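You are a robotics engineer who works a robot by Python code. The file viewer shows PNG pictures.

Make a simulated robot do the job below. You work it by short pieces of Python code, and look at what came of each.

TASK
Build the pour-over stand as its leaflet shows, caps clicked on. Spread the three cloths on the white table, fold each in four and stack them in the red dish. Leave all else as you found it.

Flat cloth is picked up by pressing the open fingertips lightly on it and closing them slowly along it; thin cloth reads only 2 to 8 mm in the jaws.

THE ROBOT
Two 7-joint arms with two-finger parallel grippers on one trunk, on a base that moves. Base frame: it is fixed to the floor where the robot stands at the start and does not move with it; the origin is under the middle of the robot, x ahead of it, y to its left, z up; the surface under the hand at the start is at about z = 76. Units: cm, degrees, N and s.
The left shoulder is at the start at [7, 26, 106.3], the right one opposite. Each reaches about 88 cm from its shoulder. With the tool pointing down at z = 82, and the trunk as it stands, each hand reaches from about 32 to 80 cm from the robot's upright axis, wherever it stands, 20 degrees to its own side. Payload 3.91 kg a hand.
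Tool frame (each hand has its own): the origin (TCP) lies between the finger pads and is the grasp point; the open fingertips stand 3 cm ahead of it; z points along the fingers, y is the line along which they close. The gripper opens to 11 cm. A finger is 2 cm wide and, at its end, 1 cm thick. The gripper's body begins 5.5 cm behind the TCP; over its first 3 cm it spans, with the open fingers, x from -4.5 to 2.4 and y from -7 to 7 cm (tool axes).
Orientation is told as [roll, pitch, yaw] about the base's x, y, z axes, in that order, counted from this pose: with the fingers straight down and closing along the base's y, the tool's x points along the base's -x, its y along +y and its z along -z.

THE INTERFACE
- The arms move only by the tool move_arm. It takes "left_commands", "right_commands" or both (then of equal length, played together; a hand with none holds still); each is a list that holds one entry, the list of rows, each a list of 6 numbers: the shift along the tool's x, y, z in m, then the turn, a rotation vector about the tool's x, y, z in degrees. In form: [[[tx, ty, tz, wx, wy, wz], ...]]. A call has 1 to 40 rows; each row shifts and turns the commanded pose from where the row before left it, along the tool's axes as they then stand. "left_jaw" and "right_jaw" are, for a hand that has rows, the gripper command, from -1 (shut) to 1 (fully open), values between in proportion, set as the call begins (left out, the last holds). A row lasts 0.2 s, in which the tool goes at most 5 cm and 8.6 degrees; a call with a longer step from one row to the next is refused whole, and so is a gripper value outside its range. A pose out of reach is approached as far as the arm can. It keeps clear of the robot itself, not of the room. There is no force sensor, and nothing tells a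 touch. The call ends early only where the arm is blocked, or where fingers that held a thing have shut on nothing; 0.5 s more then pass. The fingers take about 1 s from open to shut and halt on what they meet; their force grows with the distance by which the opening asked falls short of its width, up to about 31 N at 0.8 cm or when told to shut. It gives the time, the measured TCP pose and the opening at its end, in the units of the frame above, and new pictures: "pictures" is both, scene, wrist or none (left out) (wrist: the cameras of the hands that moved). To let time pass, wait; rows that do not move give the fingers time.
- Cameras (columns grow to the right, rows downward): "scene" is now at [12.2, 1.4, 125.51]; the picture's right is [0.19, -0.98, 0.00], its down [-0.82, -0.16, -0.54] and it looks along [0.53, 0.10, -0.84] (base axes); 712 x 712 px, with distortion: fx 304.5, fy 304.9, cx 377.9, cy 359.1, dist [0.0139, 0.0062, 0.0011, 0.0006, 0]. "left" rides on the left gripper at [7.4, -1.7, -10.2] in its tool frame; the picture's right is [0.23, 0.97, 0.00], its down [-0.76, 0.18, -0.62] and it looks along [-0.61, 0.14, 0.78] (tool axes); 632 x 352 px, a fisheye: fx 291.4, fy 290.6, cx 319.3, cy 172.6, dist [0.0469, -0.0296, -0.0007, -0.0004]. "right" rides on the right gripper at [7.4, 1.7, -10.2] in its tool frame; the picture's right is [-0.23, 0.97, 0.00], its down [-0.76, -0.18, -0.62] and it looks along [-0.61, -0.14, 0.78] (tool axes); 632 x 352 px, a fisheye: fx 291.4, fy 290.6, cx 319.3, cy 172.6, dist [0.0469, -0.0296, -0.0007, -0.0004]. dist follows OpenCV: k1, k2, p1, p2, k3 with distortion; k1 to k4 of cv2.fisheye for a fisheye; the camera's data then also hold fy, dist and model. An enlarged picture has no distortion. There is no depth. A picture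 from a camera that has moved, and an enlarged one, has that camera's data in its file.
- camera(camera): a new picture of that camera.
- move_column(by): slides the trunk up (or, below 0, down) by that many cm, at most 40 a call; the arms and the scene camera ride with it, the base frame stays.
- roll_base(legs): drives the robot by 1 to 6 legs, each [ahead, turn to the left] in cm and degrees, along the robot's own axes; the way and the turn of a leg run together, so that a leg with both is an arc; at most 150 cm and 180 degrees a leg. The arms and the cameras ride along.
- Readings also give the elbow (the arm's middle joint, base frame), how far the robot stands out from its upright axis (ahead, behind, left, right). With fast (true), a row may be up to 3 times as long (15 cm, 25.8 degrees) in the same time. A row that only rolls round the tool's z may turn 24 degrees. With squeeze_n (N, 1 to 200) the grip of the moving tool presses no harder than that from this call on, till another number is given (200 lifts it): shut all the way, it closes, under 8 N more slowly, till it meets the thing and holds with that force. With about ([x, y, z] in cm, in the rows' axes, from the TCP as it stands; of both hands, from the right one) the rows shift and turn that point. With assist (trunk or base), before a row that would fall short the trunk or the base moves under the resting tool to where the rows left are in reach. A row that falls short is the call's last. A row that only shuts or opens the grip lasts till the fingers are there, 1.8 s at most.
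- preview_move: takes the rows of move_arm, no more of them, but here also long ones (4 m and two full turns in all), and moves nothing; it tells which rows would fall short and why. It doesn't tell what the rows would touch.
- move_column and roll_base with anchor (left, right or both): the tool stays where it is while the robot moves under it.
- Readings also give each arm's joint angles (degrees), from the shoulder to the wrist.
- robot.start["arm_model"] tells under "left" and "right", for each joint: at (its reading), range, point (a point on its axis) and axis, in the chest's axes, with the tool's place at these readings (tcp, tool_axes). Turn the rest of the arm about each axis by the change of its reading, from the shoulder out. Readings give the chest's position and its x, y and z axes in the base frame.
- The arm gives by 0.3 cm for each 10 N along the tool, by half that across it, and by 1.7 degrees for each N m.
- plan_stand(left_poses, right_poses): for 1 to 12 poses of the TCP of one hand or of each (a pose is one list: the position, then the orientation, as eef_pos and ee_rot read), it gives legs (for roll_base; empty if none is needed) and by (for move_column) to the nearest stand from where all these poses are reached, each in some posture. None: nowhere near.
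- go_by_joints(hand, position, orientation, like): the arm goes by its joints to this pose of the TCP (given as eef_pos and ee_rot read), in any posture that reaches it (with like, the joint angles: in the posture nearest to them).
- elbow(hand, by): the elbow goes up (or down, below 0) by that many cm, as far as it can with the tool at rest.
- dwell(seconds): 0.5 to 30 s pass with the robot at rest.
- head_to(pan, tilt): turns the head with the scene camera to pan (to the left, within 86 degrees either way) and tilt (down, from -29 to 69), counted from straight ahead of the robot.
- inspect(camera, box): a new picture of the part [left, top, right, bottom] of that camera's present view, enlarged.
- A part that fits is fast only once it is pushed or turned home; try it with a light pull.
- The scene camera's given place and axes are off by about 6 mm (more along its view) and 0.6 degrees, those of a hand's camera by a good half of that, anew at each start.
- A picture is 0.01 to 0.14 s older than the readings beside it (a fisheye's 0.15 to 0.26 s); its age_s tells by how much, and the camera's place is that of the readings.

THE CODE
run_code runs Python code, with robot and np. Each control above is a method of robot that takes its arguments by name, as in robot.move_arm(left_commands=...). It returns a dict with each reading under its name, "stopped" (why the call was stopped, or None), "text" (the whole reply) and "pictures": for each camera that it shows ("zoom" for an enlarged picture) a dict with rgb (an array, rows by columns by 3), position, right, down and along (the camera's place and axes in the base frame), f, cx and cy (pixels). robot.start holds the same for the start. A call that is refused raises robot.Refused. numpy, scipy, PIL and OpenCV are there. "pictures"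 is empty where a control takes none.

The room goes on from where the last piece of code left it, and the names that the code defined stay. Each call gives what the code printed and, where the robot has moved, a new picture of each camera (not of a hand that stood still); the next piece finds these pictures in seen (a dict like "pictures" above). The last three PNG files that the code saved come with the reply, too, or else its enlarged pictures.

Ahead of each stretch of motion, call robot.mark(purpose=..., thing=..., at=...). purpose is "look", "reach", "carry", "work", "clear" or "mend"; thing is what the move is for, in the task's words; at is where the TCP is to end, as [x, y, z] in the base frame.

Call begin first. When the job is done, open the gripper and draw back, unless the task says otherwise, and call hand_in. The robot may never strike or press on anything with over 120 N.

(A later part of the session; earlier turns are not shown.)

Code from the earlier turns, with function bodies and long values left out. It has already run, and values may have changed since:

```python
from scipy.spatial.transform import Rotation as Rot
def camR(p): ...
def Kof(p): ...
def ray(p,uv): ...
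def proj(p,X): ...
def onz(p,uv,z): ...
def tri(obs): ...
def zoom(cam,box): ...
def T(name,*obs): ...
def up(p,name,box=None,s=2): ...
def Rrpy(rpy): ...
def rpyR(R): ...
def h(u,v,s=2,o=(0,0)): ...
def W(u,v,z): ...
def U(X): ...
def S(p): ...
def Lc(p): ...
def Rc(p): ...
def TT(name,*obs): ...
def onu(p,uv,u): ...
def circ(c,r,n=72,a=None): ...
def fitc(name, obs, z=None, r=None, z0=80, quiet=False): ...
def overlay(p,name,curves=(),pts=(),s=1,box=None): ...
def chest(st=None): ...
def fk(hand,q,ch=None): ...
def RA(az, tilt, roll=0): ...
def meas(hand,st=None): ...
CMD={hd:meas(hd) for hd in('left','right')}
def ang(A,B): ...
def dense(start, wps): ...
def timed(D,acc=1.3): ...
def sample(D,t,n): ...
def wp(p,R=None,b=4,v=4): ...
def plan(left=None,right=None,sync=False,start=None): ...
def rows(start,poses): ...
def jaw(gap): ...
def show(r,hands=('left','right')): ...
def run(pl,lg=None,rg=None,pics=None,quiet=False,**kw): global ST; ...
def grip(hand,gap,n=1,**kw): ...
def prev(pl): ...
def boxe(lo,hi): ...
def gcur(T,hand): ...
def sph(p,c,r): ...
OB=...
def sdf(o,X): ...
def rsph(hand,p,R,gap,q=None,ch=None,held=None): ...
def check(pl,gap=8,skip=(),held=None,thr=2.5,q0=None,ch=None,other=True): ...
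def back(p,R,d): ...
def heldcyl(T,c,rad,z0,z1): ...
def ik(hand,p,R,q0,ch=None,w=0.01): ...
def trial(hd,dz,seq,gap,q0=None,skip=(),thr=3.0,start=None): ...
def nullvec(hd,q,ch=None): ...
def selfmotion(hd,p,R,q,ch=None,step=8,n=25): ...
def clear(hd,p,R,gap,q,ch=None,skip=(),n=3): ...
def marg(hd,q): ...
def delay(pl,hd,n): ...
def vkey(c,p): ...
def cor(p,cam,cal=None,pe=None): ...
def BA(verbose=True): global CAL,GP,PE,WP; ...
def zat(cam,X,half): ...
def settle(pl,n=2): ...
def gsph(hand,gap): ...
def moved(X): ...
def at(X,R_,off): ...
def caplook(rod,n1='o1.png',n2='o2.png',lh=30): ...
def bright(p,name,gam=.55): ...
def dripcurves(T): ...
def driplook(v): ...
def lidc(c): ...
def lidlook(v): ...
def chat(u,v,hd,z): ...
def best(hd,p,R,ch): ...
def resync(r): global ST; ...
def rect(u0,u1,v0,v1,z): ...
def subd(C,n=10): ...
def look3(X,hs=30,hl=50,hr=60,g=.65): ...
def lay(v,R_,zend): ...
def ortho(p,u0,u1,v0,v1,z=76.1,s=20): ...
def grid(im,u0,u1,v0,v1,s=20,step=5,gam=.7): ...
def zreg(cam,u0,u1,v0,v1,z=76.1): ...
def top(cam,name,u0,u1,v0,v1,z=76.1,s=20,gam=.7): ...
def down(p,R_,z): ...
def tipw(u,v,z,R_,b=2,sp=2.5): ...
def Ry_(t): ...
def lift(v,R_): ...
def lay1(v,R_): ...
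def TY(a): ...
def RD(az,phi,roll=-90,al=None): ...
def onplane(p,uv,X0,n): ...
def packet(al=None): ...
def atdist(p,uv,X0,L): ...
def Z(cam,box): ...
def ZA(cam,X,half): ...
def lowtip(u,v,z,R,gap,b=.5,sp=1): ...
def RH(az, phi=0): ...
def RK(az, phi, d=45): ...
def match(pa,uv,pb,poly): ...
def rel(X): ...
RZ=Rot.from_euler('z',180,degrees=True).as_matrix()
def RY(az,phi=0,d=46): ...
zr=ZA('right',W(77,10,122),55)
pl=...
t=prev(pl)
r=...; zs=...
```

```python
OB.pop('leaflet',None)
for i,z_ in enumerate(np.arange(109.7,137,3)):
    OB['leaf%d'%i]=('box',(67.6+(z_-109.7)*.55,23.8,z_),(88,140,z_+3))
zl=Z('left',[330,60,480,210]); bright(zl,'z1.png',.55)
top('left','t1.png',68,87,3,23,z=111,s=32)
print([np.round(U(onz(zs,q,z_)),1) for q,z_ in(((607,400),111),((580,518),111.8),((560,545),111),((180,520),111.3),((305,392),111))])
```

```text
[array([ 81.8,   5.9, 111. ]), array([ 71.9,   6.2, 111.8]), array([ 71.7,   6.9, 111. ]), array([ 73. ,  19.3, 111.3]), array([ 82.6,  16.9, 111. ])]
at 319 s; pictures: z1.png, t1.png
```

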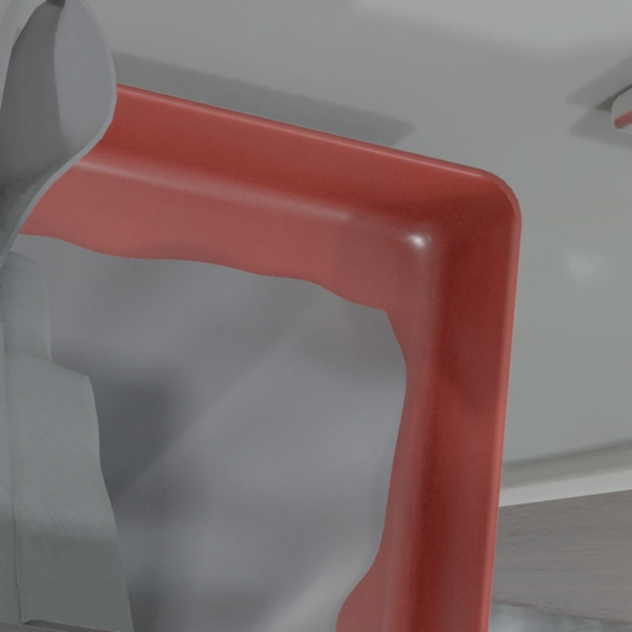

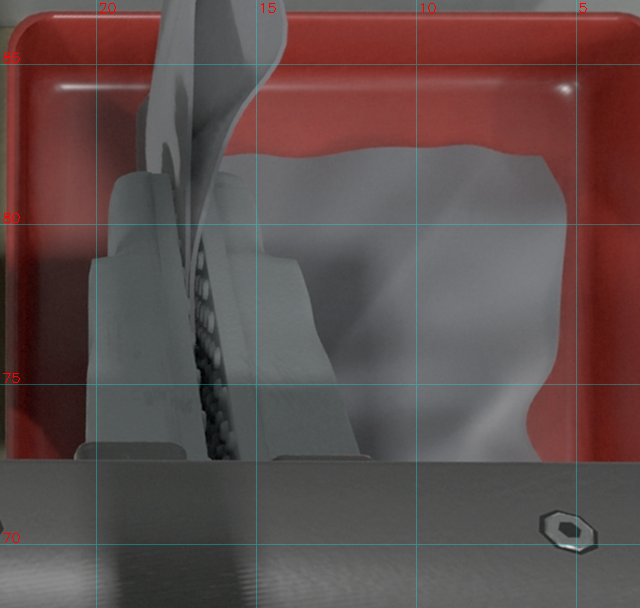

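```python
pl=plan(left=[tipw(77.2,19.8,120.9,RY(0),.4,1),tipw(77.2,17,119.2,RY(0,-4),1.5,1.5),tipw(77.25,13.2,116,RY(0,-15),1.5,1.6),tipw(77.3,10.4,113,RY(0,-32,44),1,1.4)])
check(pl,gap=2.4); t=prev(pl); print(t)
```

```text
left 15 rows; q end [ 117.  -10. -134.   60.  -69.   -5.  -32.] ikerr 0.01 elb [ 41.44  15.43 137.95] j5 [ 57.07  -0.84 131.66]
  arms apart (33.4, 14, 'j5', 'finger')
  close: l body-dR 1.3@14, l finger-dB 1.4@14, l finger-leaf4 1.6@0, l back-dN 1.6@14, l finger-shelf 1.8@14, l body-dN 1.9@14, l finger-dR 2.0@14, l finger-leaf3 2.0@0, l finger-leaf5 2.1@0, l back-dR 2.4@14
every row is in reach
at 319 s; pictures: scene
```

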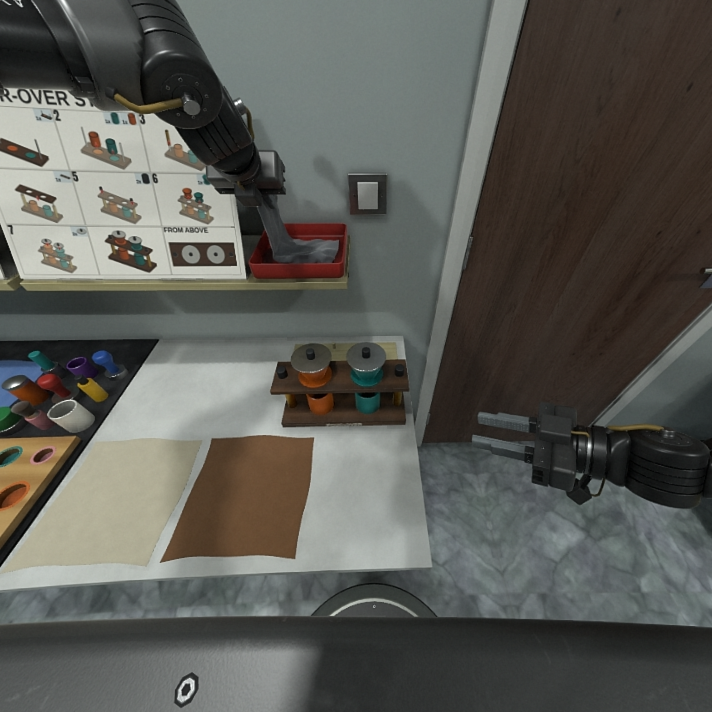

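```python
r=run(settle(pl,1))
zs=ZA('scene',W(77,13.5,113),50); bright(zs,'z0.png',.6)
zl=Z('left',[120,0,500,245]); bright(zl,'z1.png',.55)
```

```text
t 322.4 stopped: None
left uvz [ 75.12   9.09 114.83] err [-0.09 -0.16 -0.  ] 0.2deg gap 0.24 q [115.8, -9.5, -130.5, 59.2, -71.6, -7.7, -33.8] elb [ 41.78  15.84 137.4 ]
at 322 s; pictures: scene, left, z0.png, z1.png
```

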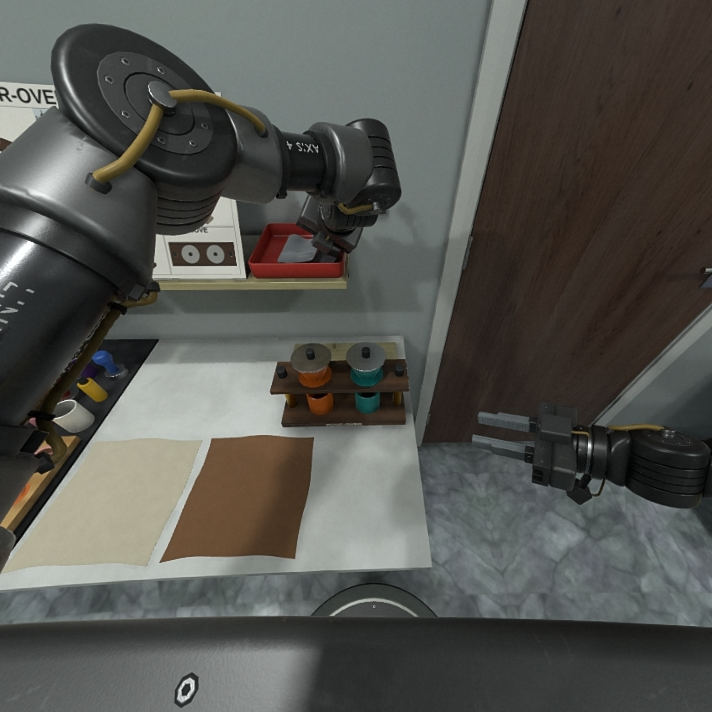

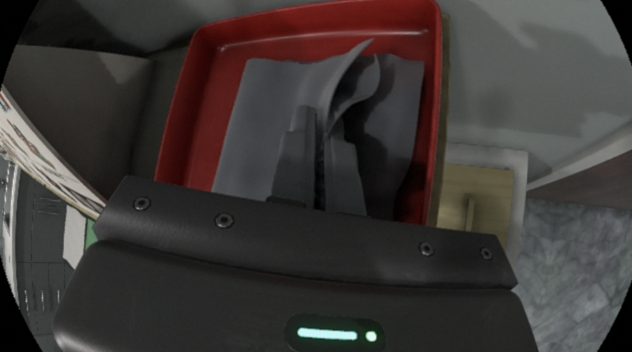

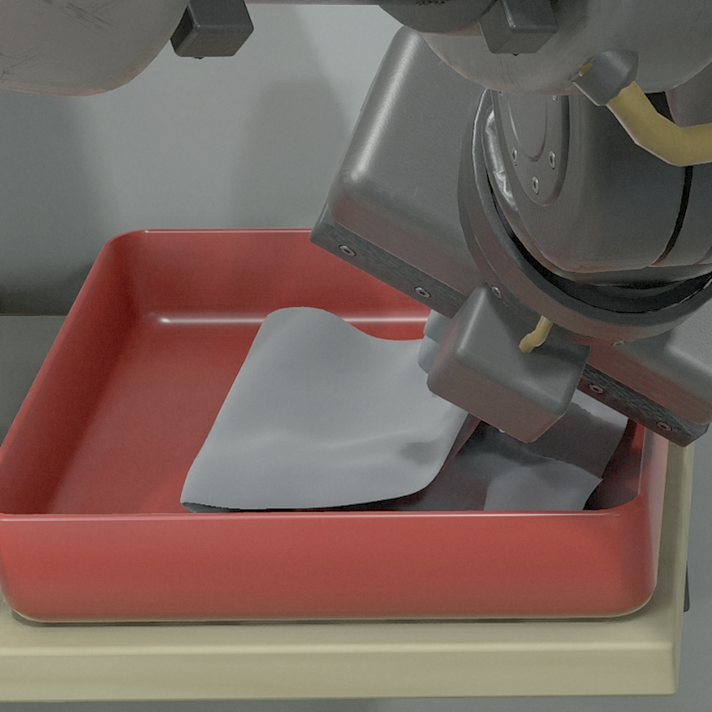

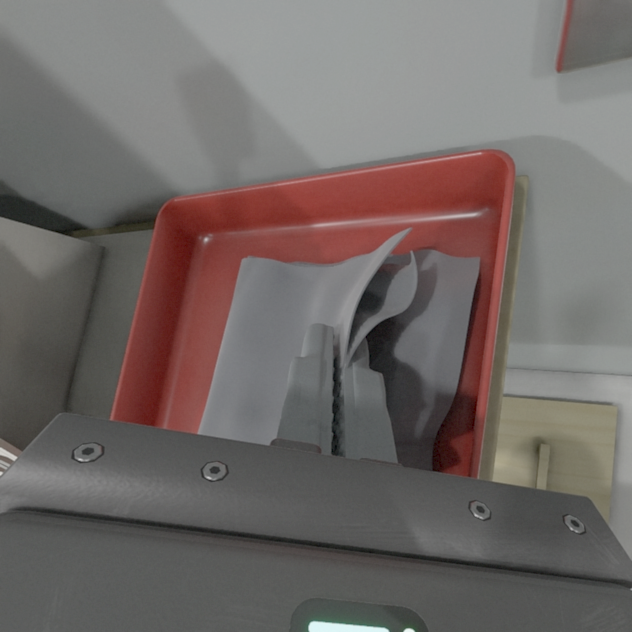

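```python
pl=plan(left=[tipw(77.2,10.0,113.3,RY(0,-31,44),.3,.35),tipw(76.6,9.4,115.3,RY(0,-22,44),1,1.3),tipw(73,11,121,RY(0,-8,44),2,2.5),tipw(69,13,124,RY(0,0,44),2,2.5)])
check(pl,gap=3.6); t=prev(pl); print(t)
if t.startswith('every'):
    robot.mark(purpose='clear',thing='grey cloth',at=list(map(float,pl['left'][-1][0])))
    r=run(settle(pl,1),lg=3.6)
    zs=ZA('scene',W(77,13.5,113),45); bright(zs,'z0.png',.6)
    zl=ZA('left',W(77,13.5,111),110); bright(zl,'z1.png',.55)
```

```text
left 12 rows; q end [ 130.   18. -111.   91.  -69.   -4.  -15.] ikerr 0.01 elb [ 37.12  33.47 146.24] j5 [ 48.75  13.15 145.78]
  arms apart (34.0, 0, 'j5', 'finger')
  close: l finger-dR 1.3@0, l finger-dB 1.3@0, l body-dR 1.6@0, l finger-shelf 1.7@0, l back-dN 1.9@0, l body-dN 2.1@0, l back-dR 2.4@0
every row is in reach
t 325.4 stopped: None
left uvz [ 66.87  12.9  126.17] err [-0.05 -0.1   0.01] 0.1deg gap 3.63 q [130.5, 17.7, -111.1, 91.3, -69.5, -4.2, -14.9] elb [ 37.07  33.33 146.3 ]
at 325 s; pictures: scene, left, z0.png, z1.png
```

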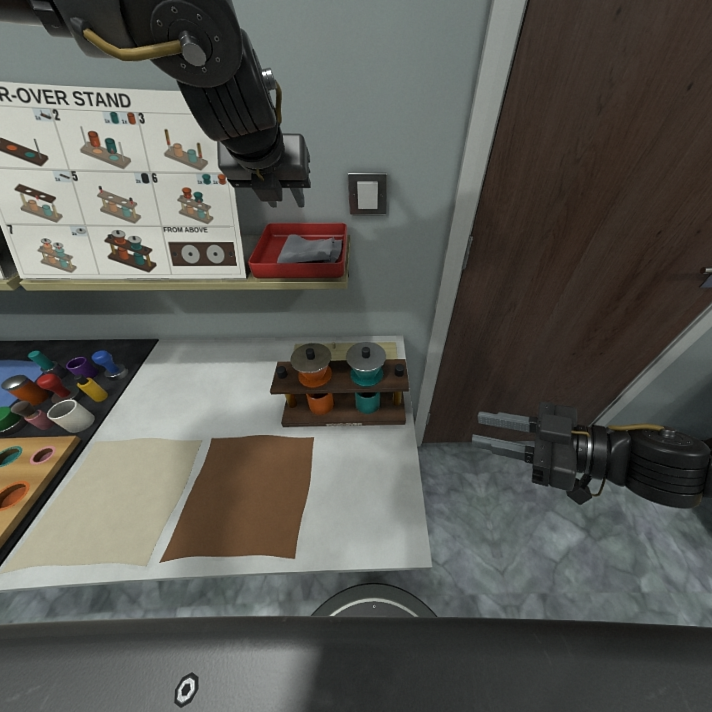

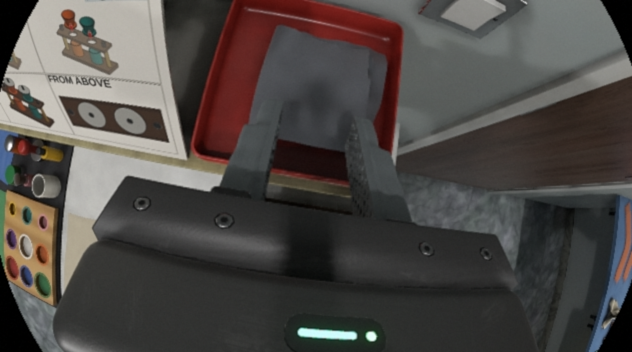

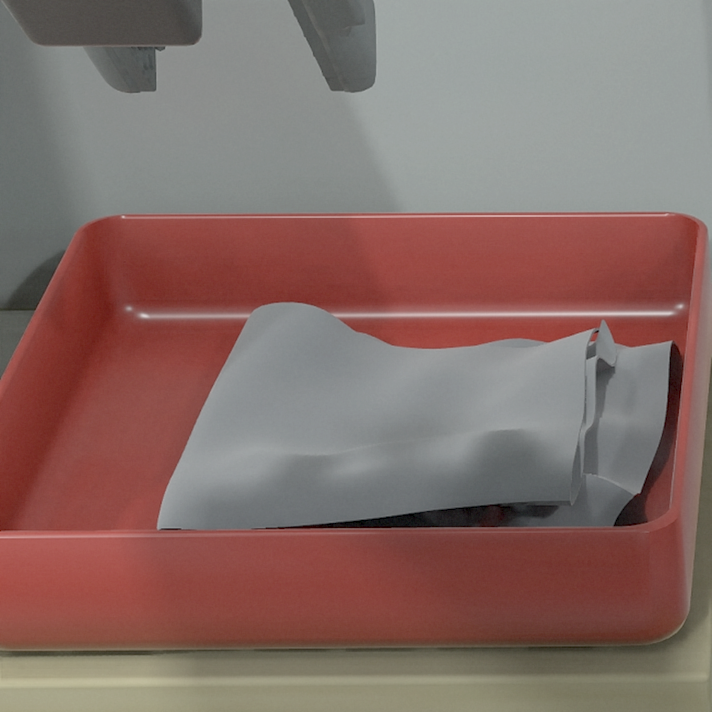

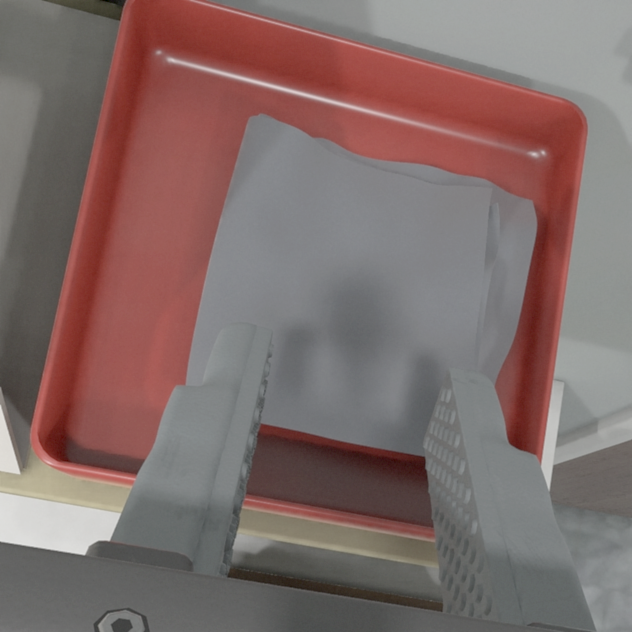

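```python
top('scene','t0.png',22,54,9,43,s=30)
top('left','t1.png',67,87,3,23,z=111.3,s=32)
for hd in(15,21,25):
    ch=chat(0,0,hd,123.2)
    a=[best('left',W(u,v,z),RA(-90,t_),ch) for u,v,z,t_ in((38.2,36.8,79,0),(45,10.5,91,0),(45,10.5,91,10),(32,8,79.3,0),(32,8,79.3,10))]
    b=[best('right',W(u,v,z),RA(90,t_),ch) for u,v,z,t_ in((37.8,14.6,79,0),(45,-11,91,0),(32,-13.5,79.3,0),(32,-13.5,79.3,10))]
    c=[best('right',W(*X)-3*R[:,2],R,ch) for X,R in(((38,-12.8,76),RY(0,-85,45)),((38,-12.8,76),RY(0,-70,45)),((38,-3,100),RY(0,0,45)),((77.2,7,135),RY(0,0,45)),((77.2,18.6,122),RY(0,0,45)),((77.2,10.4,114),RY(0,-32,45)))]
    print(hd,a,b,c)
```

```text
15 [25, 18, 25, 14, 22] [14, 16, 8, 7] [40, 'X1.9', 'X6.7', 12, 'X1.1', 36]
21 [25, 12, 19, 11, 19] [18, 11, 4, 4] ['X5.7', 'X8.1', 'X8.0', 12, 10, 33]
25 [24, 7, 14, 8, 16] [20, 7, 2, 2] ['X10.3', 'X13.7', 'X9.4', 13, 14, 30]
at 325 s; pictures: t0.png, t1.png
```

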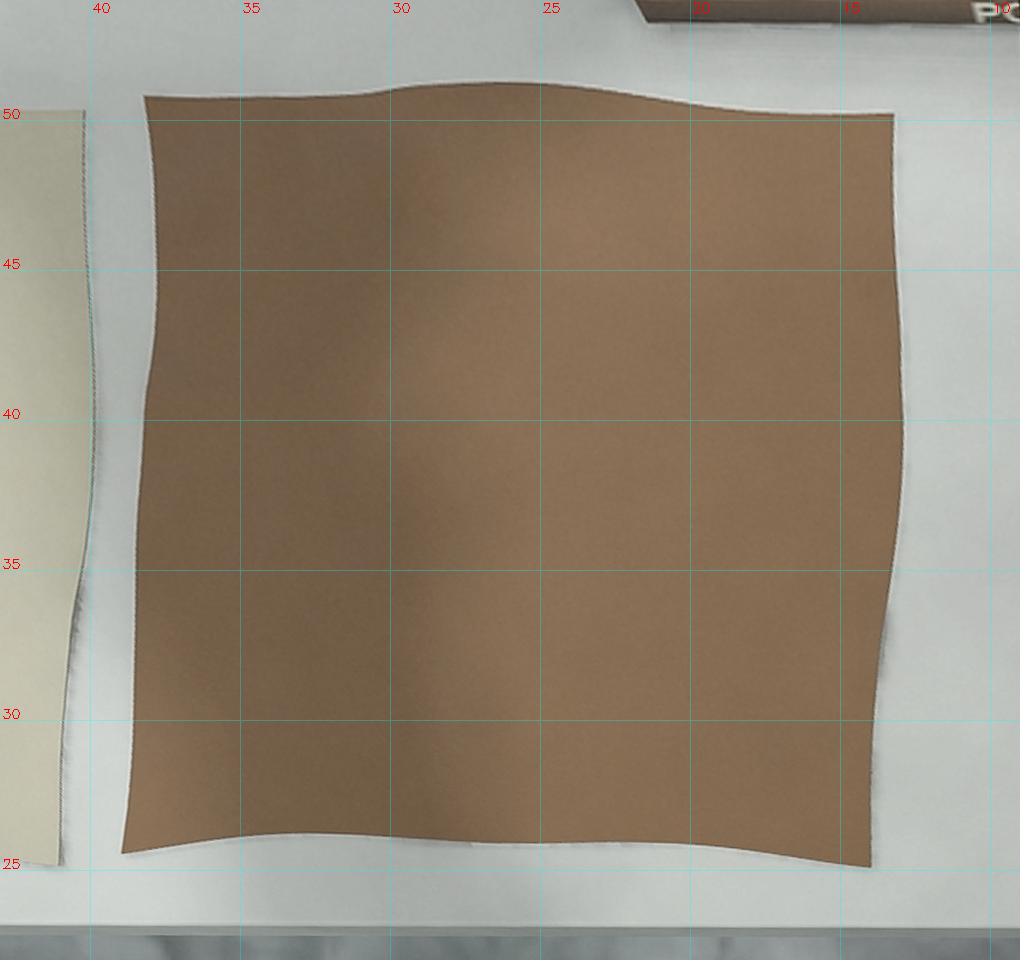

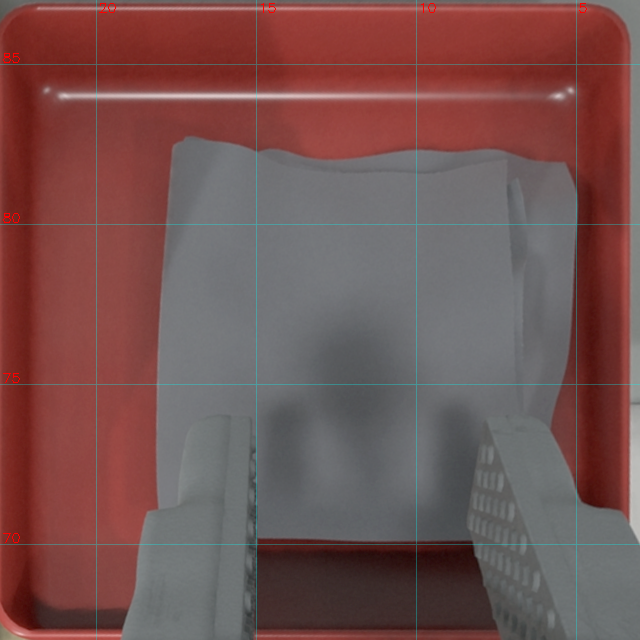

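```python
def trace(hd,wps,q0,ch,start):
    pl=plan(**{hd:wps},start={hd:start})[hd]; q=np.array(q0,float); em=0; mm=99; im=0
    for i,(p_,R_) in enumerate(pl):
        q,e=ik(hd,p_,R_,q,ch); em=max(em,e); m=marg(hd,q)
        if m<mm: mm,im,qm=m,i,q.copy()
    return len(pl),round(em,2),round(float(mm)),im,np.round(qm),np.round(q)
for hd in(15,20):
    ch=chat(0,0,hd,123.2)
    R0=RA(90,0); st=(W(33,-13.5,79.3),R0); q,e=ik('right',*st,[70,50,-110,135,-40,-10,90],ch); print(hd,'release',np.round(q),e)
    A=[tipw(34,-19,79,RA(70,30,-40),3,4),tipw(35,-17,75.5,RY(0,-70,45),2,4),tipw(38,-12.9,76,RY(0,-80,45),1,2)]
    n,e,m,i,qm,q1=trace('right',A,q,ch,st); print(' A grip',n,e,m,i,qm,q1)
    st1=(A[-1][0],A[-1][1])
    A2=[tipw(40,-10,83,RY(25,-60,45),3,3),tipw(43,-5,92,RY(55,-25,45),3,3),tipw(44,0,102,RY(75,0,45),4,3.5),tipw(48,6,121,RY(65,0,45),6,4),tipw(60,8,136,RY(25,0,45),6,4),tipw(77,8,135.5,RY(0,0,45),3,3)]
    print(' A lift',trace('right',A2,q1,ch,st1))
    Bq=[tipw(38,-19,80,RA(110,35,40),3,4),tipw(39,-17,75.5,RY(180,70,45),2,4),tipw(36,-12.9,76,RY(180,80,45),1,2)]
    n,e,m,i,qm,q1=trace('right',Bq,q,ch,st); print(' B grip',n,e,m,i,qm,q1,U(Bq[-1][1][:,2]),U(Bq[-1][1][:,0]))
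```

```text
15 release [  76.   27. -123.  134.  -68.  -36.  119.] 2.5097102382679903e-05
 A grip 31 0.01 2 7 [  65.   47. -114.  142.  -61.  -58.   50.] [ -3.  22. -42.  50.  51.  96. -88.]
 A lift (37, np.float64(0.01), 1, 13, array([  90.,   44., -146.,   98.,   17.,   54., -119.]), array([ 127.,    8., -135.,   34.,  -23.,   67.,  -69.]))
 B grip 21 0.01 8 2 [  75.   40. -120.  136.  -60.  -38.   91.] [  61.   61. -109.  119.  -29.   -3.   65.] [-0.21  0.58 -0.79] [-0.21 -0.81 -0.54]
20 release [  74.   31. -124.  138.  -70.  -40.   51.] 0.00010063672398755546
 A grip 33 0.32 1 10 [  65.   67. -136.  143.    3.  -56. -103.] [  25.   38.  -88.   47.   37.  106. -171.]
 A lift (37, np.float64(11.77), 1, 24, array([ 124.,    4., -145.,   68.,   40.,  114., -114.]), array([ 115.,    9., -135.,   12.,    2.,  114., -103.]))
 B grip 25 0.01 5 2 [  71.   46. -119.  139.  -61.  -42.   20.] [  16.   58. -114.  126.   67.  -19.  -49.] [ 0.58  0.63 -0.52] [ 0.58 -0.77 -0.27]
at 325 s; pictures: none, as the robot has not moved
```

```python
R0=np.diag([-1.,1.,-1.])
print(np.abs(meas('left')[1]-CMD['left'][1]).max(), np.abs(RY(0,0,44)-CMD['left'][1]).max(), np.abs(meas('right')[1]-CMD['right'][1]).max())
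import types
used=set()
for k_,f_ in list(globals().items()):
    if isinstance(f_,types.FunctionType) and f_.__globals__ is globals():
        def names(c):
            s=set(c.co_names)
            for x in c.co_consts:
                if isinstance(x,types.CodeType): s|=names(x)
            return s
        used|={n_ for n_ in names(f_.__code__) if n_ in globals() and not callable(globals()[n_]) and not isinstance(globals()[n_],types.ModuleType)}
print(sorted(used))
```

```text
0.0020403492404264256 2.220446049250313e-16 0.0016541670902920358
['AL', 'AM', 'CAL', 'CMD', 'GP', 'OB', 'PE', 'R0', 'RT', 'RZ', 'R_', 'Rc0', 'SAMEZ', 'ST', 'TH', 'TO', 'Tg', 'WO', 'WP', 'a', 'b', 'c0', 'cb_t', 'lid_t', 'p', 'rim_t', 'robot', 'roll', 't_', 'tip']
at 325 s; pictures: none, as the robot has not moved
```

```python
for k_,f_ in list(globals().items()):
    if isinstance(f_,types.FunctionType) and f_.__globals__ is globals():
        s_={'R_','a','b','c0','p','roll','t_','tip'}&names(f_.__code__)
        if s_: print(k_,s_,end='; ')
print()
for hd in(15,20):
    ch=chat(0,0,hd,123.2)
    st=(W(33,-13.5,79.3),RA(90,0)); q,e=ik('right',*st,[70,50,-110,135,-40,-10,90],ch); print(hd,'release',np.round(q),round(e,2))
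    A=[tipw(34,-19,79,RA(70,30,-40),3,4),tipw(35,-17,75.5,RY(0,-70,45),2,4),tipw(38,-12.9,76,RY(0,-80,45),1,2)]
    n,e,m,i,qm,q1=trace('right',A,q,ch,st); print(' A grip',n,e,m,i,qm,q1)
    st1=(A[-1][0],A[-1][1])
    A2=[tipw(40,-10,83,RY(25,-60,45),3,3),tipw(43,-5,92,RY(55,-25,45),3,3),tipw(44,0,102,RY(75,0,45),4,3.5),tipw(48,6,121,RY(65,0,45),6,4),tipw(60,8,136,RY(25,0,45),6,4),tipw(77,8,135.5,RY(0,0,45),3,3)]
    print(' A lift',trace('right',A2,q1,ch,st1))
    Bq=[tipw(38,-19,80,RA(110,35,40),3,4),tipw(39,-17,75.5,RY(180,70,45),2,4),tipw(36,-12.9,76,RY(180,80,45),1,2)]
    n,e,m,i,qm,q1=trace('right',Bq,q,ch,st); print(' B grip',n,e,m,i,qm,q1,U(Bq[-1][1][:,2]),U(Bq[-1][1][:,0]))
    Cq=[tipw(38,-19,80,RA(120,35,-40),3,4),tipw(39,-17,75.5,RK(180,70,45),2,4),tipw(36,-12.9,76,RK(180,80,45),1,2)]
    n,e,m,i,qm,q1=trace('right',Cq,q,ch,st); print(' C grip',n,e,m,i,qm,q1,U(Cq[-1][1][:,2]),U(Cq[-1][1][:,0]))
    C2=[tipw(36,-9,83,RK(175,55,45),3,3),tipw(37,-4,92,RK(160,20,45),3,3),tipw(38,0,102,RK(135,0,45),4,3.5),tipw(46,5,121,RK(95,0,45),6,4),tipw(60,8,136,RK(40,0,45),6,4),tipw(77,8,135.5,RK(0,0,45),3,3),tipw(77,18.6,122,RK(0,0,45),3,3),tipw(77,10.4,114,RK(0,-30,45),3,3)]
    print(' C lift',trace('right',C2,q1,ch,(Cq[-1][0],Cq[-1][1])))
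```

```text
trial {'c0'}; moved {'R_', 'p'}; subd {'roll'}; lay1 {'t_'}; rel {'b', 'tip', 'a'}; 
15 release [  76.   27. -123.  134.  -68.  -36.  119.] 0.0
 A grip 19 0.01 3 3 [  65.   54. -114.  141.  -49.  -50.   71.] [  7.  50. -99. 104.  67.   8. -64.]
 A lift (37, np.float64(0.13), 1, 18, array([ 104.,   52., -121.,  143.,  -25.,  -26.,  -70.]), array([ 135.,  -13., -146.,   40.,  -59.,   36.,  -18.]))
 B grip 19 0.01 10 0 [  76.   30. -122.  134.  -66.  -35.  116.] [  55.   41. -112.   70.  -42.   73.   93.] [-0.71  0.7  -0.12] [-0.71 -0.7   0.12]
 C grip 24 0.01 9 2 [  75.   38. -120.  135.  -61.  -38.   94.] [  58.   42. -121.   73.  -24.   74.  -73.] [-0.71  0.7  -0.12] [ 0.71  0.7  -0.12]
 C lift (49, np.float64(0.11), 1, 40, array([ 120.,  -22., -134.,   19.,  -71.,   24.,  151.]), array([101.,  19., -89.,  80., -60., -29., 171.]))
20 release [  75.   30. -125.  138.  -68.  -40.  124.] 0.0
 A grip 19 0.01 1 3 [  59.   61. -111.  143.  -46.  -53.   67.] [  2.  51. -99. 104.  73.   9. -64.]
 A lift (37, np.float64(2.15), 1, 36, array([ 140.,   -5., -146.,   53.,  -58.,   30.,  -13.]), array([ 140.,   -5., -146.,   53.,  -58.,   30.,  -13.]))
 B grip 19 0.01 6 0 [  75.   34. -124.  138.  -66.  -39.  119.] [  52.   48. -111.   75.  -36.   71.   97.] [-0.71  0.7  -0.12] [-0.71 -0.7   0.12]
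 C grip 24 0.01 5 2 [  73.   43. -121.  139.  -61.  -42.   96.] [  55.   48. -119.   77.  -22.   71.  -74.] [-0.71  0.7  -0.12] [ 0.71  0.7  -0.12]
 C lift (49, np.float64(0.01), 1, 36, array([ 131.,    4., -108.,   48.,  -83.,    2.,  147.]), array([ 96.,  26., -77.,  85., -69., -36., 170.]))
at 325 s; pictures: none, as the robot has not moved
```

```python
for hd in(18,21,24):
    ch=chat(0,0,hd,123.2); g=tipw(37.5,-12.9,76,RY(180,80,45),1,2)
    q1,e=ik('right',g[0],g[1],[52,48,-111,75,-36,71,97],ch)
    B2=[tipw(37.5,-9,83,RY(175,55,45),3,3),tipw(37.5,-4,92,RY(160,20,45),3,3),tipw(39,1,102,RY(135,0,45),4,3.5),tipw(47,7,121,RY(95,0,45),6,4),tipw(61,9,137,RY(45,0,45),6,4),tipw(77,8,136.5,RY(4,0,45),3,3)]
    res=trace('right',B2,q1,ch,(g[0],g[1])); print(hd,'lift',res)
    B3=[tipw(77,18.6,122,RY(4,0,45),3,3),tipw(77,10.4,114,RY(4,-30,45),3,3)]
    print('   fold',trace('right',B3,res[-1],ch,(B2[-1][0],B2[-1][1])))
    for X in((77,8,136.5),(77,18.6,122)):
        print('   best',[best('right',W(*X)-3*RY(a_,0,d_)[:,2],RY(a_,0,d_),ch) for a_,d_ in((0,45),(5,45),(0,50))],end='')
    print()
```

```text
code23:12: RuntimeWarning: divide by zero encountered in scalar divide
  Jf=J*free; dq=Jf.T@np.linalg.solve(Jf@Jf.T+1e-4*np.eye(6),e); dq*=min(1,4/np.abs(dq).max())
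18 lift (39, np.float64(59.21), 1, 19, array([ 113.,    3., -146.,   53.,  -83.,  114.,  171.]), array([ 114.,   22., -146.,    5.,  -83.,  107.,  171.]))
   fold (13, np.float64(61.34), 1, 0, array([ 113.,   21., -146.,    5.,  -83.,  109.,  171.]), array([ 64.,  18., -77.,   5., -83., 114., 171.]))
   best [11, 15, 13]   best [4, 10, 9]
21 lift (39, np.float64(58.99), 1, 19, array([ 117.,    6., -146.,   57.,  -83.,  112.,  171.]), array([ 111.,   26., -146.,    4.,  -83.,  114.,  171.]))
   fold (13, np.float64(60.89), 1, 0, array([ 110.,   25., -146.,    4.,  -83.,  114.,  171.]), array([ 63.,  21., -75.,   4., -83., 114., 171.]))
   best [11, 13, 14]   best [11, 15, 13]
24 lift (39, np.float64(59.08), 1, 19, array([ 118.,    9., -146.,   60.,  -82.,  111.,  171.]), array([ 116.,   28., -146.,    5.,  -82.,  103.,  171.]))
   fold (13, np.float64(61.09), 1, 0, array([ 115.,   28., -146.,    5.,  -82.,  105.,  171.]), array([  91.,   28., -146.,    5.,  -82.,  114.,  171.]))
   best [11, 14, 14]   best [15, 17, 15]
at 325 s; pictures: none, as the robot has not moved
```

```python
def trace2(hd,wps,q0,ch,start):
    pl=plan(**{hd:wps},start={hd:start})[hd]; q=np.array(q0,float); em=0; mm=99; im=0; q4=0
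    for i,(p_,R_) in enumerate(pl):
        q,e=ik(hd,p_,R_,q,ch); em=max(em,e)
        c=[q]+list(selfmotion(hd,p_,R_,q,ch,step=3,n=1))
        def cost(x):
            lo=np.array([r_[0] for r_ in robot.start['arm_model'][hd]['range']]); hi=np.array([r_[1] for r_ in robot.start['arm_model'][hd]['range']])
            m=np.minimum(x-lo,hi-x); m[3]=99; return np.sum(1/(np.maximum(m,0)+3)**2)
        q=min(c,key=cost); m=marg(hd,q); q4=max(q4,q[3])
        if m<mm: mm,im,qm=m,i,q.copy()
    return len(pl),round(float(em),2),round(float(mm)),im,np.round(qm),np.round(q)
for hd,cz in((21,123.2),(21,130)):
    ch=chat(0,0,hd,cz)
    st=(W(33.5,-13.5,79.3),RA(90,0)); q,e=ik('right',*st,[70,50,-110,135,-40,-10,90],ch); print(hd,cz,'release',np.round(q),round(e,2))
    A=[tipw(35,-18,79,RA(90,35,-25),3,4),tipw(35.5,-18,75.5,RA(65,70,-75),2,4),tipw(37,-15.5,75.3,RY(0,-80,45),1,3),tipw(39.5,-12.9,76,RY(0,-80,45),1,2)]
    res=trace2('right',A,q,ch,st); print(' grip',res)
    A2=[tipw(41,-9,83,RY(25,-62,45),3,3),tipw(44,-1,92,RY(60,-28,45),3,3),tipw(45,8,103,RY(85,0,45),4,3.5),tipw(49,12,121,RY(75,0,45),6,4),tipw(61,10,137,RY(35,0,45),6,4),tipw(77,8,136.5,RY(3,0,45),3,3)]
    res=trace2('right',A2,res[-1],ch,(A[-1][0],A[-1][1])); print(' lift',res)
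    B3=[tipw(77,18.6,122,RY(3,0,45),3,3),tipw(77,10.4,114,RY(3,-30,45),3,3)]
    print(' fold',trace2('right',B3,res[-1],ch,(A2[-1][0],A2[-1][1])))
    print(' left',[best('left',W(u,v,z),RA(-90,t_),ch) for u,v,z,t_ in((38.2,36.8,79,0),(47,11.5,91,0),(33.5,8.7,79.3,0))])
```

```text
21 123.2 release [  75.   32. -125.  138.  -68.  -40.  123.] 0.0
 grip (22, 0.0, 4, 2, array([  68.,   51., -116.,  140.,  -56.,  -46.,   89.]), array([-15.,  50., -70., 106.,  55.,  14., -67.]))
 lift (38, 0.01, 5, 18, array([ 70.,  54., -73., 139., -52., -20., -67.]), array([ 137.,   -0., -131.,   48.,  -70.,   21.,  -27.]))
 fold (13, 0.0, 14, 0, array([ 136.,   -0., -130.,   49.,  -70.,   20.,  -25.]), array([ 110.,   28., -105.,   90.,  -53.,  -23.,   -1.]))
 left [25, 11, 12]
21 130 release [  65.   35. -123.  125.  -59.  -44.  105.] 0.0
 grip (22, 0.0, 16, 3, array([  49.,   61., -109.,  128.,  -29.,  -43.,   47.]), array([-15.,  42., -65.,  88.,  53.,  22., -61.]))
 lift (38, 0.01, 9, 22, array([ 88.,  42., -82., 135., -56., -19., -63.]), array([ 133.,    6., -126.,   63.,  -68.,    9.,  -17.]))
 fold (13, 0.01, 17, 1, array([ 131.,    4., -126.,   64.,  -67.,    7.,  -15.]), array([ 103.,   29., -105.,   91.,  -47.,  -30.,   -4.]))
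 left [26, 11, 13]
at 325 s; pictures: none, as the robot has not moved
```

```python
robot.mark(purpose='reach',thing='brown cloth',at=list(map(float,W(38.3,36.9,79))))
r=robot.roll_base(legs=[[0,23]]); resync(r)
r=robot.move_column(by=7); resync(r)
RLp=RA(-91.4,0); RRp=RA(88.6,0)
pl=plan(left=[wp(W(44,37.5,108),RA(-115,0),8,4.4),wp(W(38.3,36.9,86),RLp,3,4.4),wp(W(38.3,36.9,81),RLp,1,2)],
        right=[wp(W(39,8,94),RA(88.6,22),5,4),wp(W(37.7,14.6,85),RRp,2,3),wp(W(37.7,14.6,81),RRp,1,2)],sync=True)
check(pl,gap=3.4); t=prev(pl); print(t)
```

```text
stopped None chest [  0.02   0.07 123.14] heading 20.7
t 327.4 stopped: None
left uvz [ 56.6   37.97 126.15] err [0. 0. 0.] 0.0deg gap 3.63 q [130.5, 17.6, -111.1, 91.1, -69.5, -4.2, -15.0] elb [ 21.23  45.16 146.3 ]
right uvz [ 41.02  -4.37 101.93] err [0. 0. 0.] 0.0deg gap 3.48 q [61.6, 76.7, -96.5, 142.8, -0.6, -5.9, 59.3] elb [ 38.   -52.06 117.3 ]
stopped None chest [  0.08  -0.01 130.14] heading 20.8
t 328.9 stopped: None
left uvz [ 56.65  37.88 133.07] err [0. 0. 0.] 0.0deg gap 3.63 q [130.5, 17.6, -111.2, 91.2, -69.3, -4.2, -14.9] elb [ 21.23  45.16 153.3 ]
right uvz [ 41.05  -4.46 108.87] err [0. 0. 0.] 0.0deg gap 3.48 q [61.5, 76.8, -96.4, 142.8, -0.6, -5.8, 59.3] elb [ 38.   -52.06 124.3 ]
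left 17 rows; q end [  77.   24. -118.   89.  -57.  -11.   43.] ikerr 0.01 elb [ 25.04  51.05 120.75] j5 [ 39.36  37.99 107.6 ]
right 17 rows; q end [  75.   -5. -119.   87.  -62.  -14.  115.] ikerr 0.01 elb [ 47.15  -3.54 119.01] j5 [ 39.39  15.33 107.54]
  arms apart (11.9, 14, 'j5', 'j5')
  close: l finger-table 2.0@16, r finger-table 2.0@16
every row is in reach
at 329 s; pictures: scene, right, left
```

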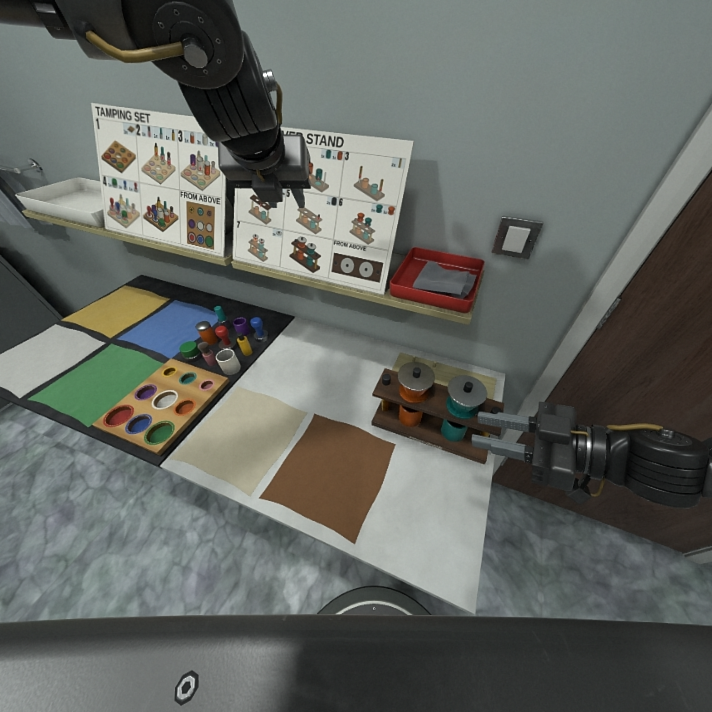

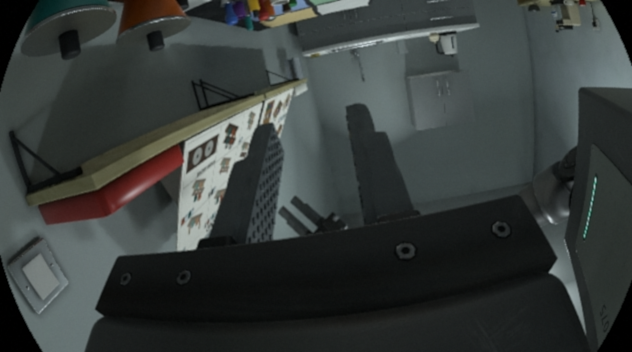

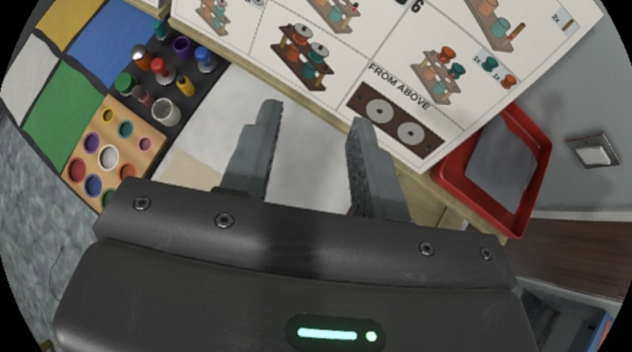

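```python
PL=W(38.3,36.9,78.97); PR=W(37.7,14.6,78.97); up_=np.array([0,0,1.])
pl=plan(left=[wp(W(44,37.5,108),RA(-115,0),8,4.4),wp(PL+7*up_,RLp,3,4.4),wp(PL+1.0*up_,RLp,.4,2),wp(PL,RLp,v=.55)],
        right=[wp(W(39,8,94),RA(88.6,22),5,4),wp(PR+6*up_,RRp,2,3),wp(PR+1.0*up_,RRp,.4,2),wp(PR,RRp,v=.55)])
pl=delay(pl,'right',max(0,len(pl['left'])-15))
check(pl,gap=3.4); t=prev(pl); print(t)
if t.startswith('every'):
    r=run(settle(pl,1),lg=3.5,rg=3.5)
    for hd in('left','right'): print(hd,np.round(np.degrees(Rot.from_matrix(CMD[hd][1].T@meas(hd)[1]).as_rotvec()),2))
    top('scene','t0.png',22,54,9,43,s=26)
```

```text
left 21 rows; q end [  75.   23. -119.   86.  -55.  -12.   41.] ikerr 0.01 elb [ 25.05  50.45 119.37] j5 [ 39.34  38.05 105.57]
right 21 rows; q end [  73.   -6. -121.   84.  -60.  -14.  113.] ikerr 0.01 elb [ 46.56  -3.46 117.59] j5 [ 39.48  15.29 105.49]
  arms apart (12.2, 20, 'j5', 'j5')
  close: l finger-table 0.0@18, r finger-table 0.0@20
every row is in reach
t 333.4 stopped: None
left uvz [38.3  36.94 79.14] err [-0.    0.04  0.17] 0.3deg gap 3.33 q [77.1, 21.8, -123.1, 86.4, -51.7, -9.9, 42.9] elb [ 25.79  50.03 120.5 ]
right uvz [37.67 14.6  79.13] err [-0.03  0.    0.16] 0.2deg gap 3.48 q [72.5, -5.2, -119.8, 84.1, -60.2, -14.7, 112.3] elb [ 46.58  -3.61 117.5 ]
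left [ 0.   0.2 -0.2]
right [ 0.  -0.2  0.1]
at 333 s; pictures: scene, right, left, t0.png
```

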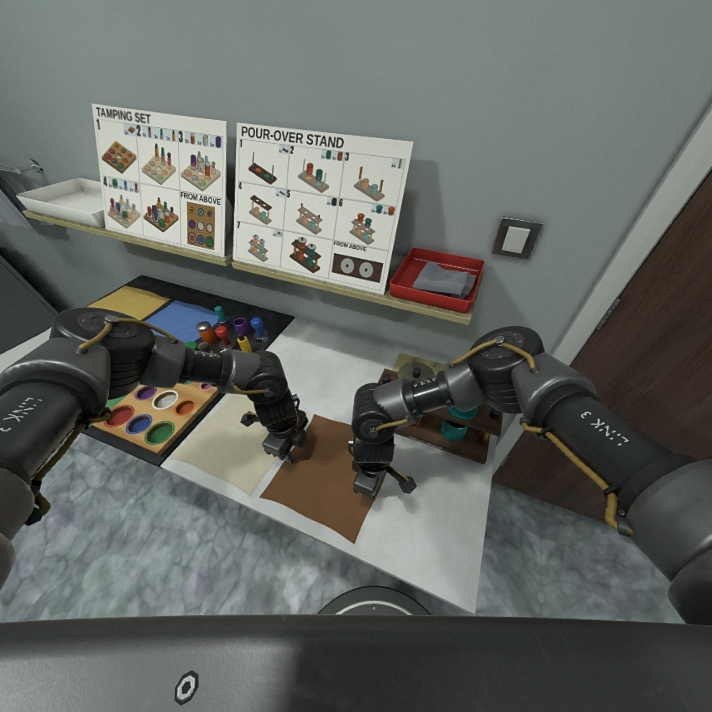

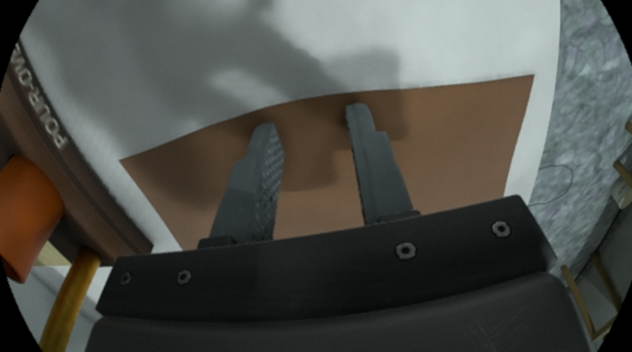

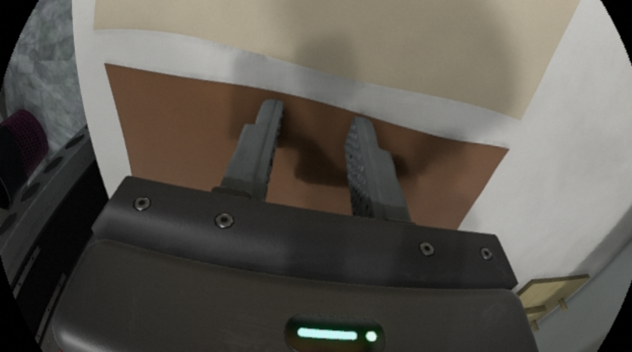

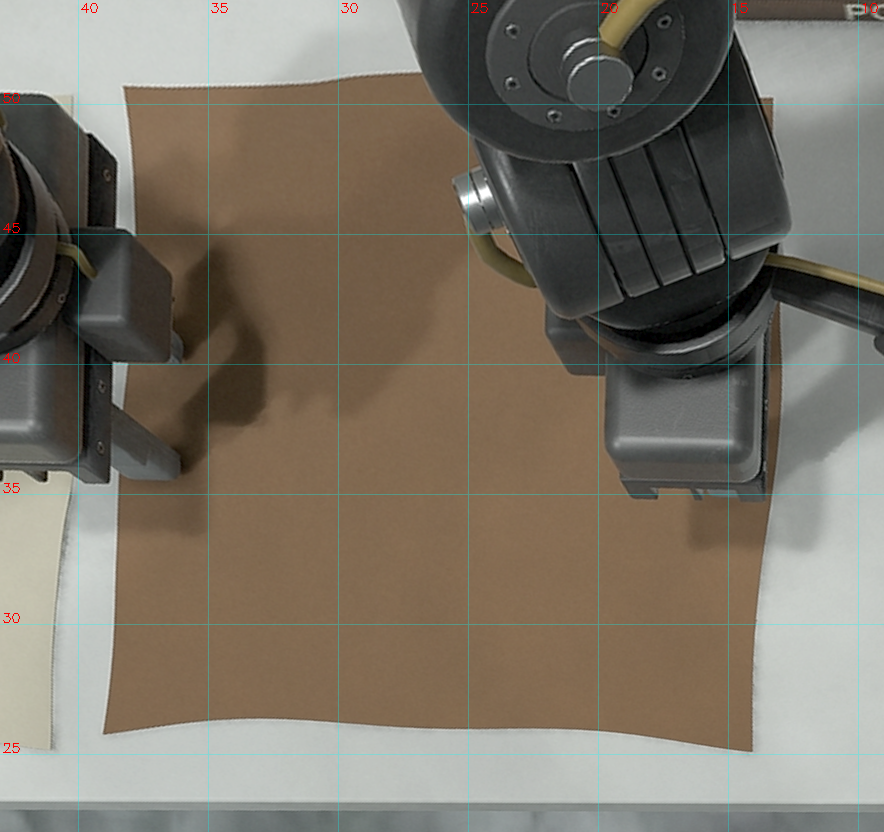

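```python
robot.mark(purpose='work',thing='brown cloth',at=list(map(float,PL)))
both=lambda n:{h_:[CMD[h_]]*n for h_ in('left','right')}
r=run(both(1),lg=0,rg=0,squeeze_n=7)
if max(r['left_finger_gap'],r['right_finger_gap'])>0.6: r=run(both(4))
top('scene','t0.png',22,54,9,43,s=26)
top('left','t1.png',24,53,32,42,s=26); top('right','t2.png',24,53,9,19,s=26)
```

```text
t 336.2 stopped: None
left uvz [38.3  36.9  79.14] err [-0.   -0.    0.17] 0.3deg gap 0.21 q [77.1, 21.7, -123.0, 86.3, -51.8, -9.7, 42.8] elb [ 25.82  49.94 120.5 ]
right uvz [37.63 14.66 79.14] err [-0.07  0.06  0.17] 0.3deg gap 0.21 q [72.5, -5.3, -119.8, 84.2, -60.3, -14.8, 112.4] elb [ 46.58  -3.61 117.5 ]
at 336 s; pictures: scene, right, left, t0.png, t1.png, t2.png
```

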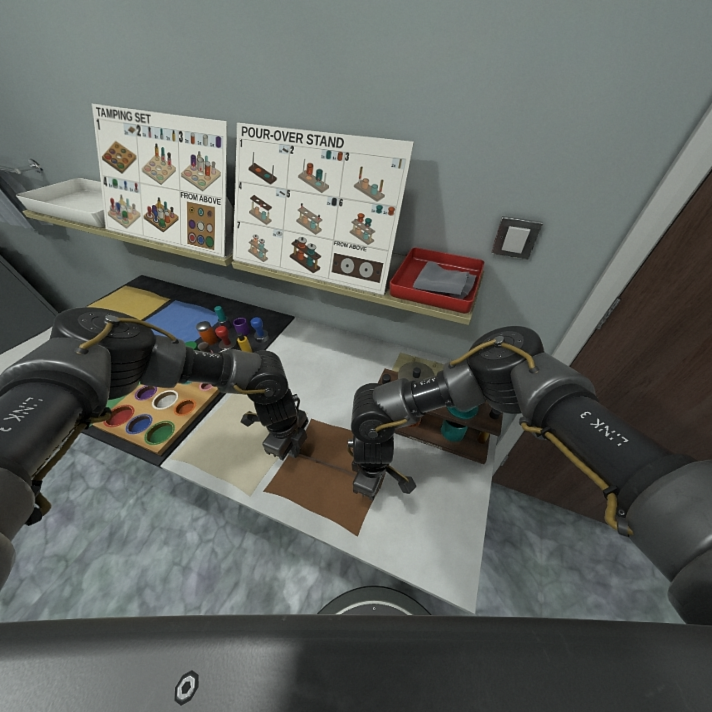

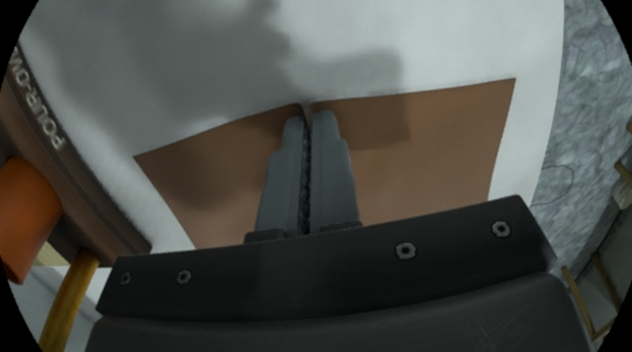

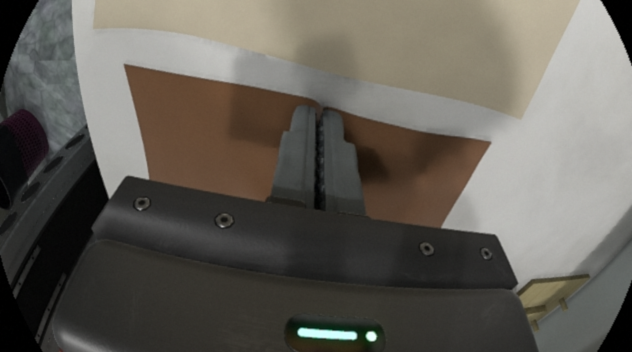

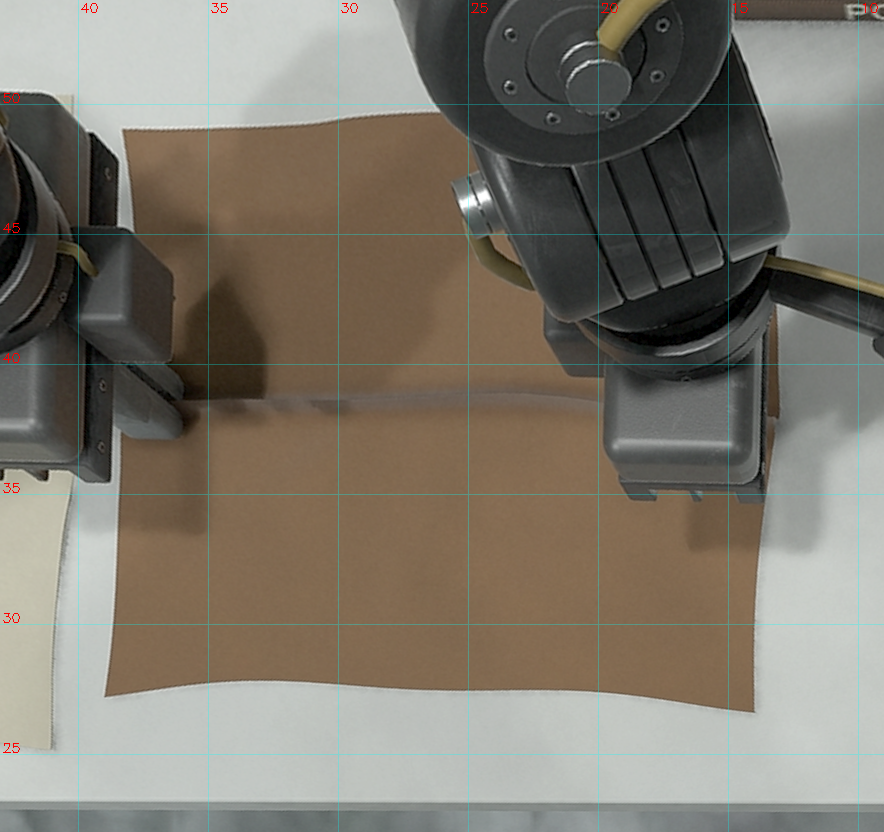

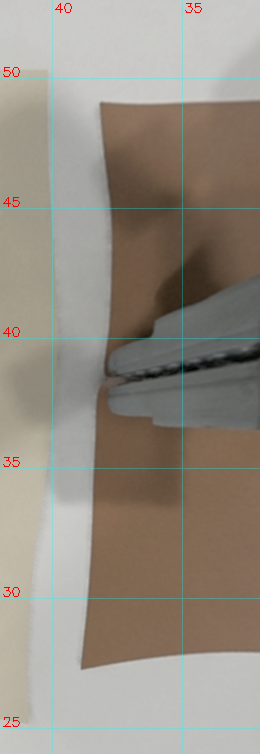

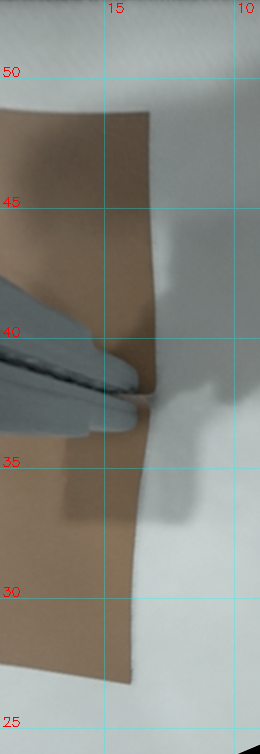

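```python
SEP=22.45
def two(L):  # rows of (u, v of right pinch, z, blend, speed)
    return plan(left=[wp(W(u,v+SEP,z),RA(-90,0),b_,s_) for u,v,z,b_,s_ in L],right=[wp(W(u,v,z),RA(90,0),b_,s_) for u,v,z,b_,s_ in L],sync=True)
L=[(38.1,14.3,86,2,2.2),(39.5,10,93,4,3),(47.3,-10.2,93,2,3.4),(47.3,-10.3,91.2,.8,1.5),(44.3,-10.3,89.4,1.2,1.8),(35.3,-10.3,81,1.2,1.9),(33,-10.5,79.65,.6,1.3),(32.7,-13.3,79.65,.5,1.2)]
pl=two(L); check(pl,gap=1); t=prev(pl); print(t)
print([round(float(np.linalg.norm(a_[0]-b_[0])),2) for a_,b_ in zip(pl['left'],pl['right'])])
```

```text
left 27 rows; q end [  71.  -10. -121.   91.  -63.  -19.   82.] ikerr 0.01 elb [ 32.66  30.12 116.83] j5 [ 35.23   9.52 105.97]
right 27 rows; q end [  66.   33. -126.  126.  -58.  -44.  108.] ikerr 0.01 elb [ 49.93 -28.46 115.11] j5 [ 37.85 -11.62 104.21]
  arms apart (10.6, 24, 'j5', 'j5')
  close: l finger-table 0.7@24, r finger-table 0.7@24, l body-odr 2.0@13
every row is in reach
[22.33, 22.37, 22.41, 22.44, 22.43, 22.43, 22.42, 22.42, 22.42, 22.43, 22.43, 22.43, 22.44, 22.45, 22.45, 22.45, 22.45, 22.45, 22.45, 22.45, 22.45, 22.45, 22.45, 22.45, 22.45, 22.45, 22.45]
at 336 s; pictures: scene
```

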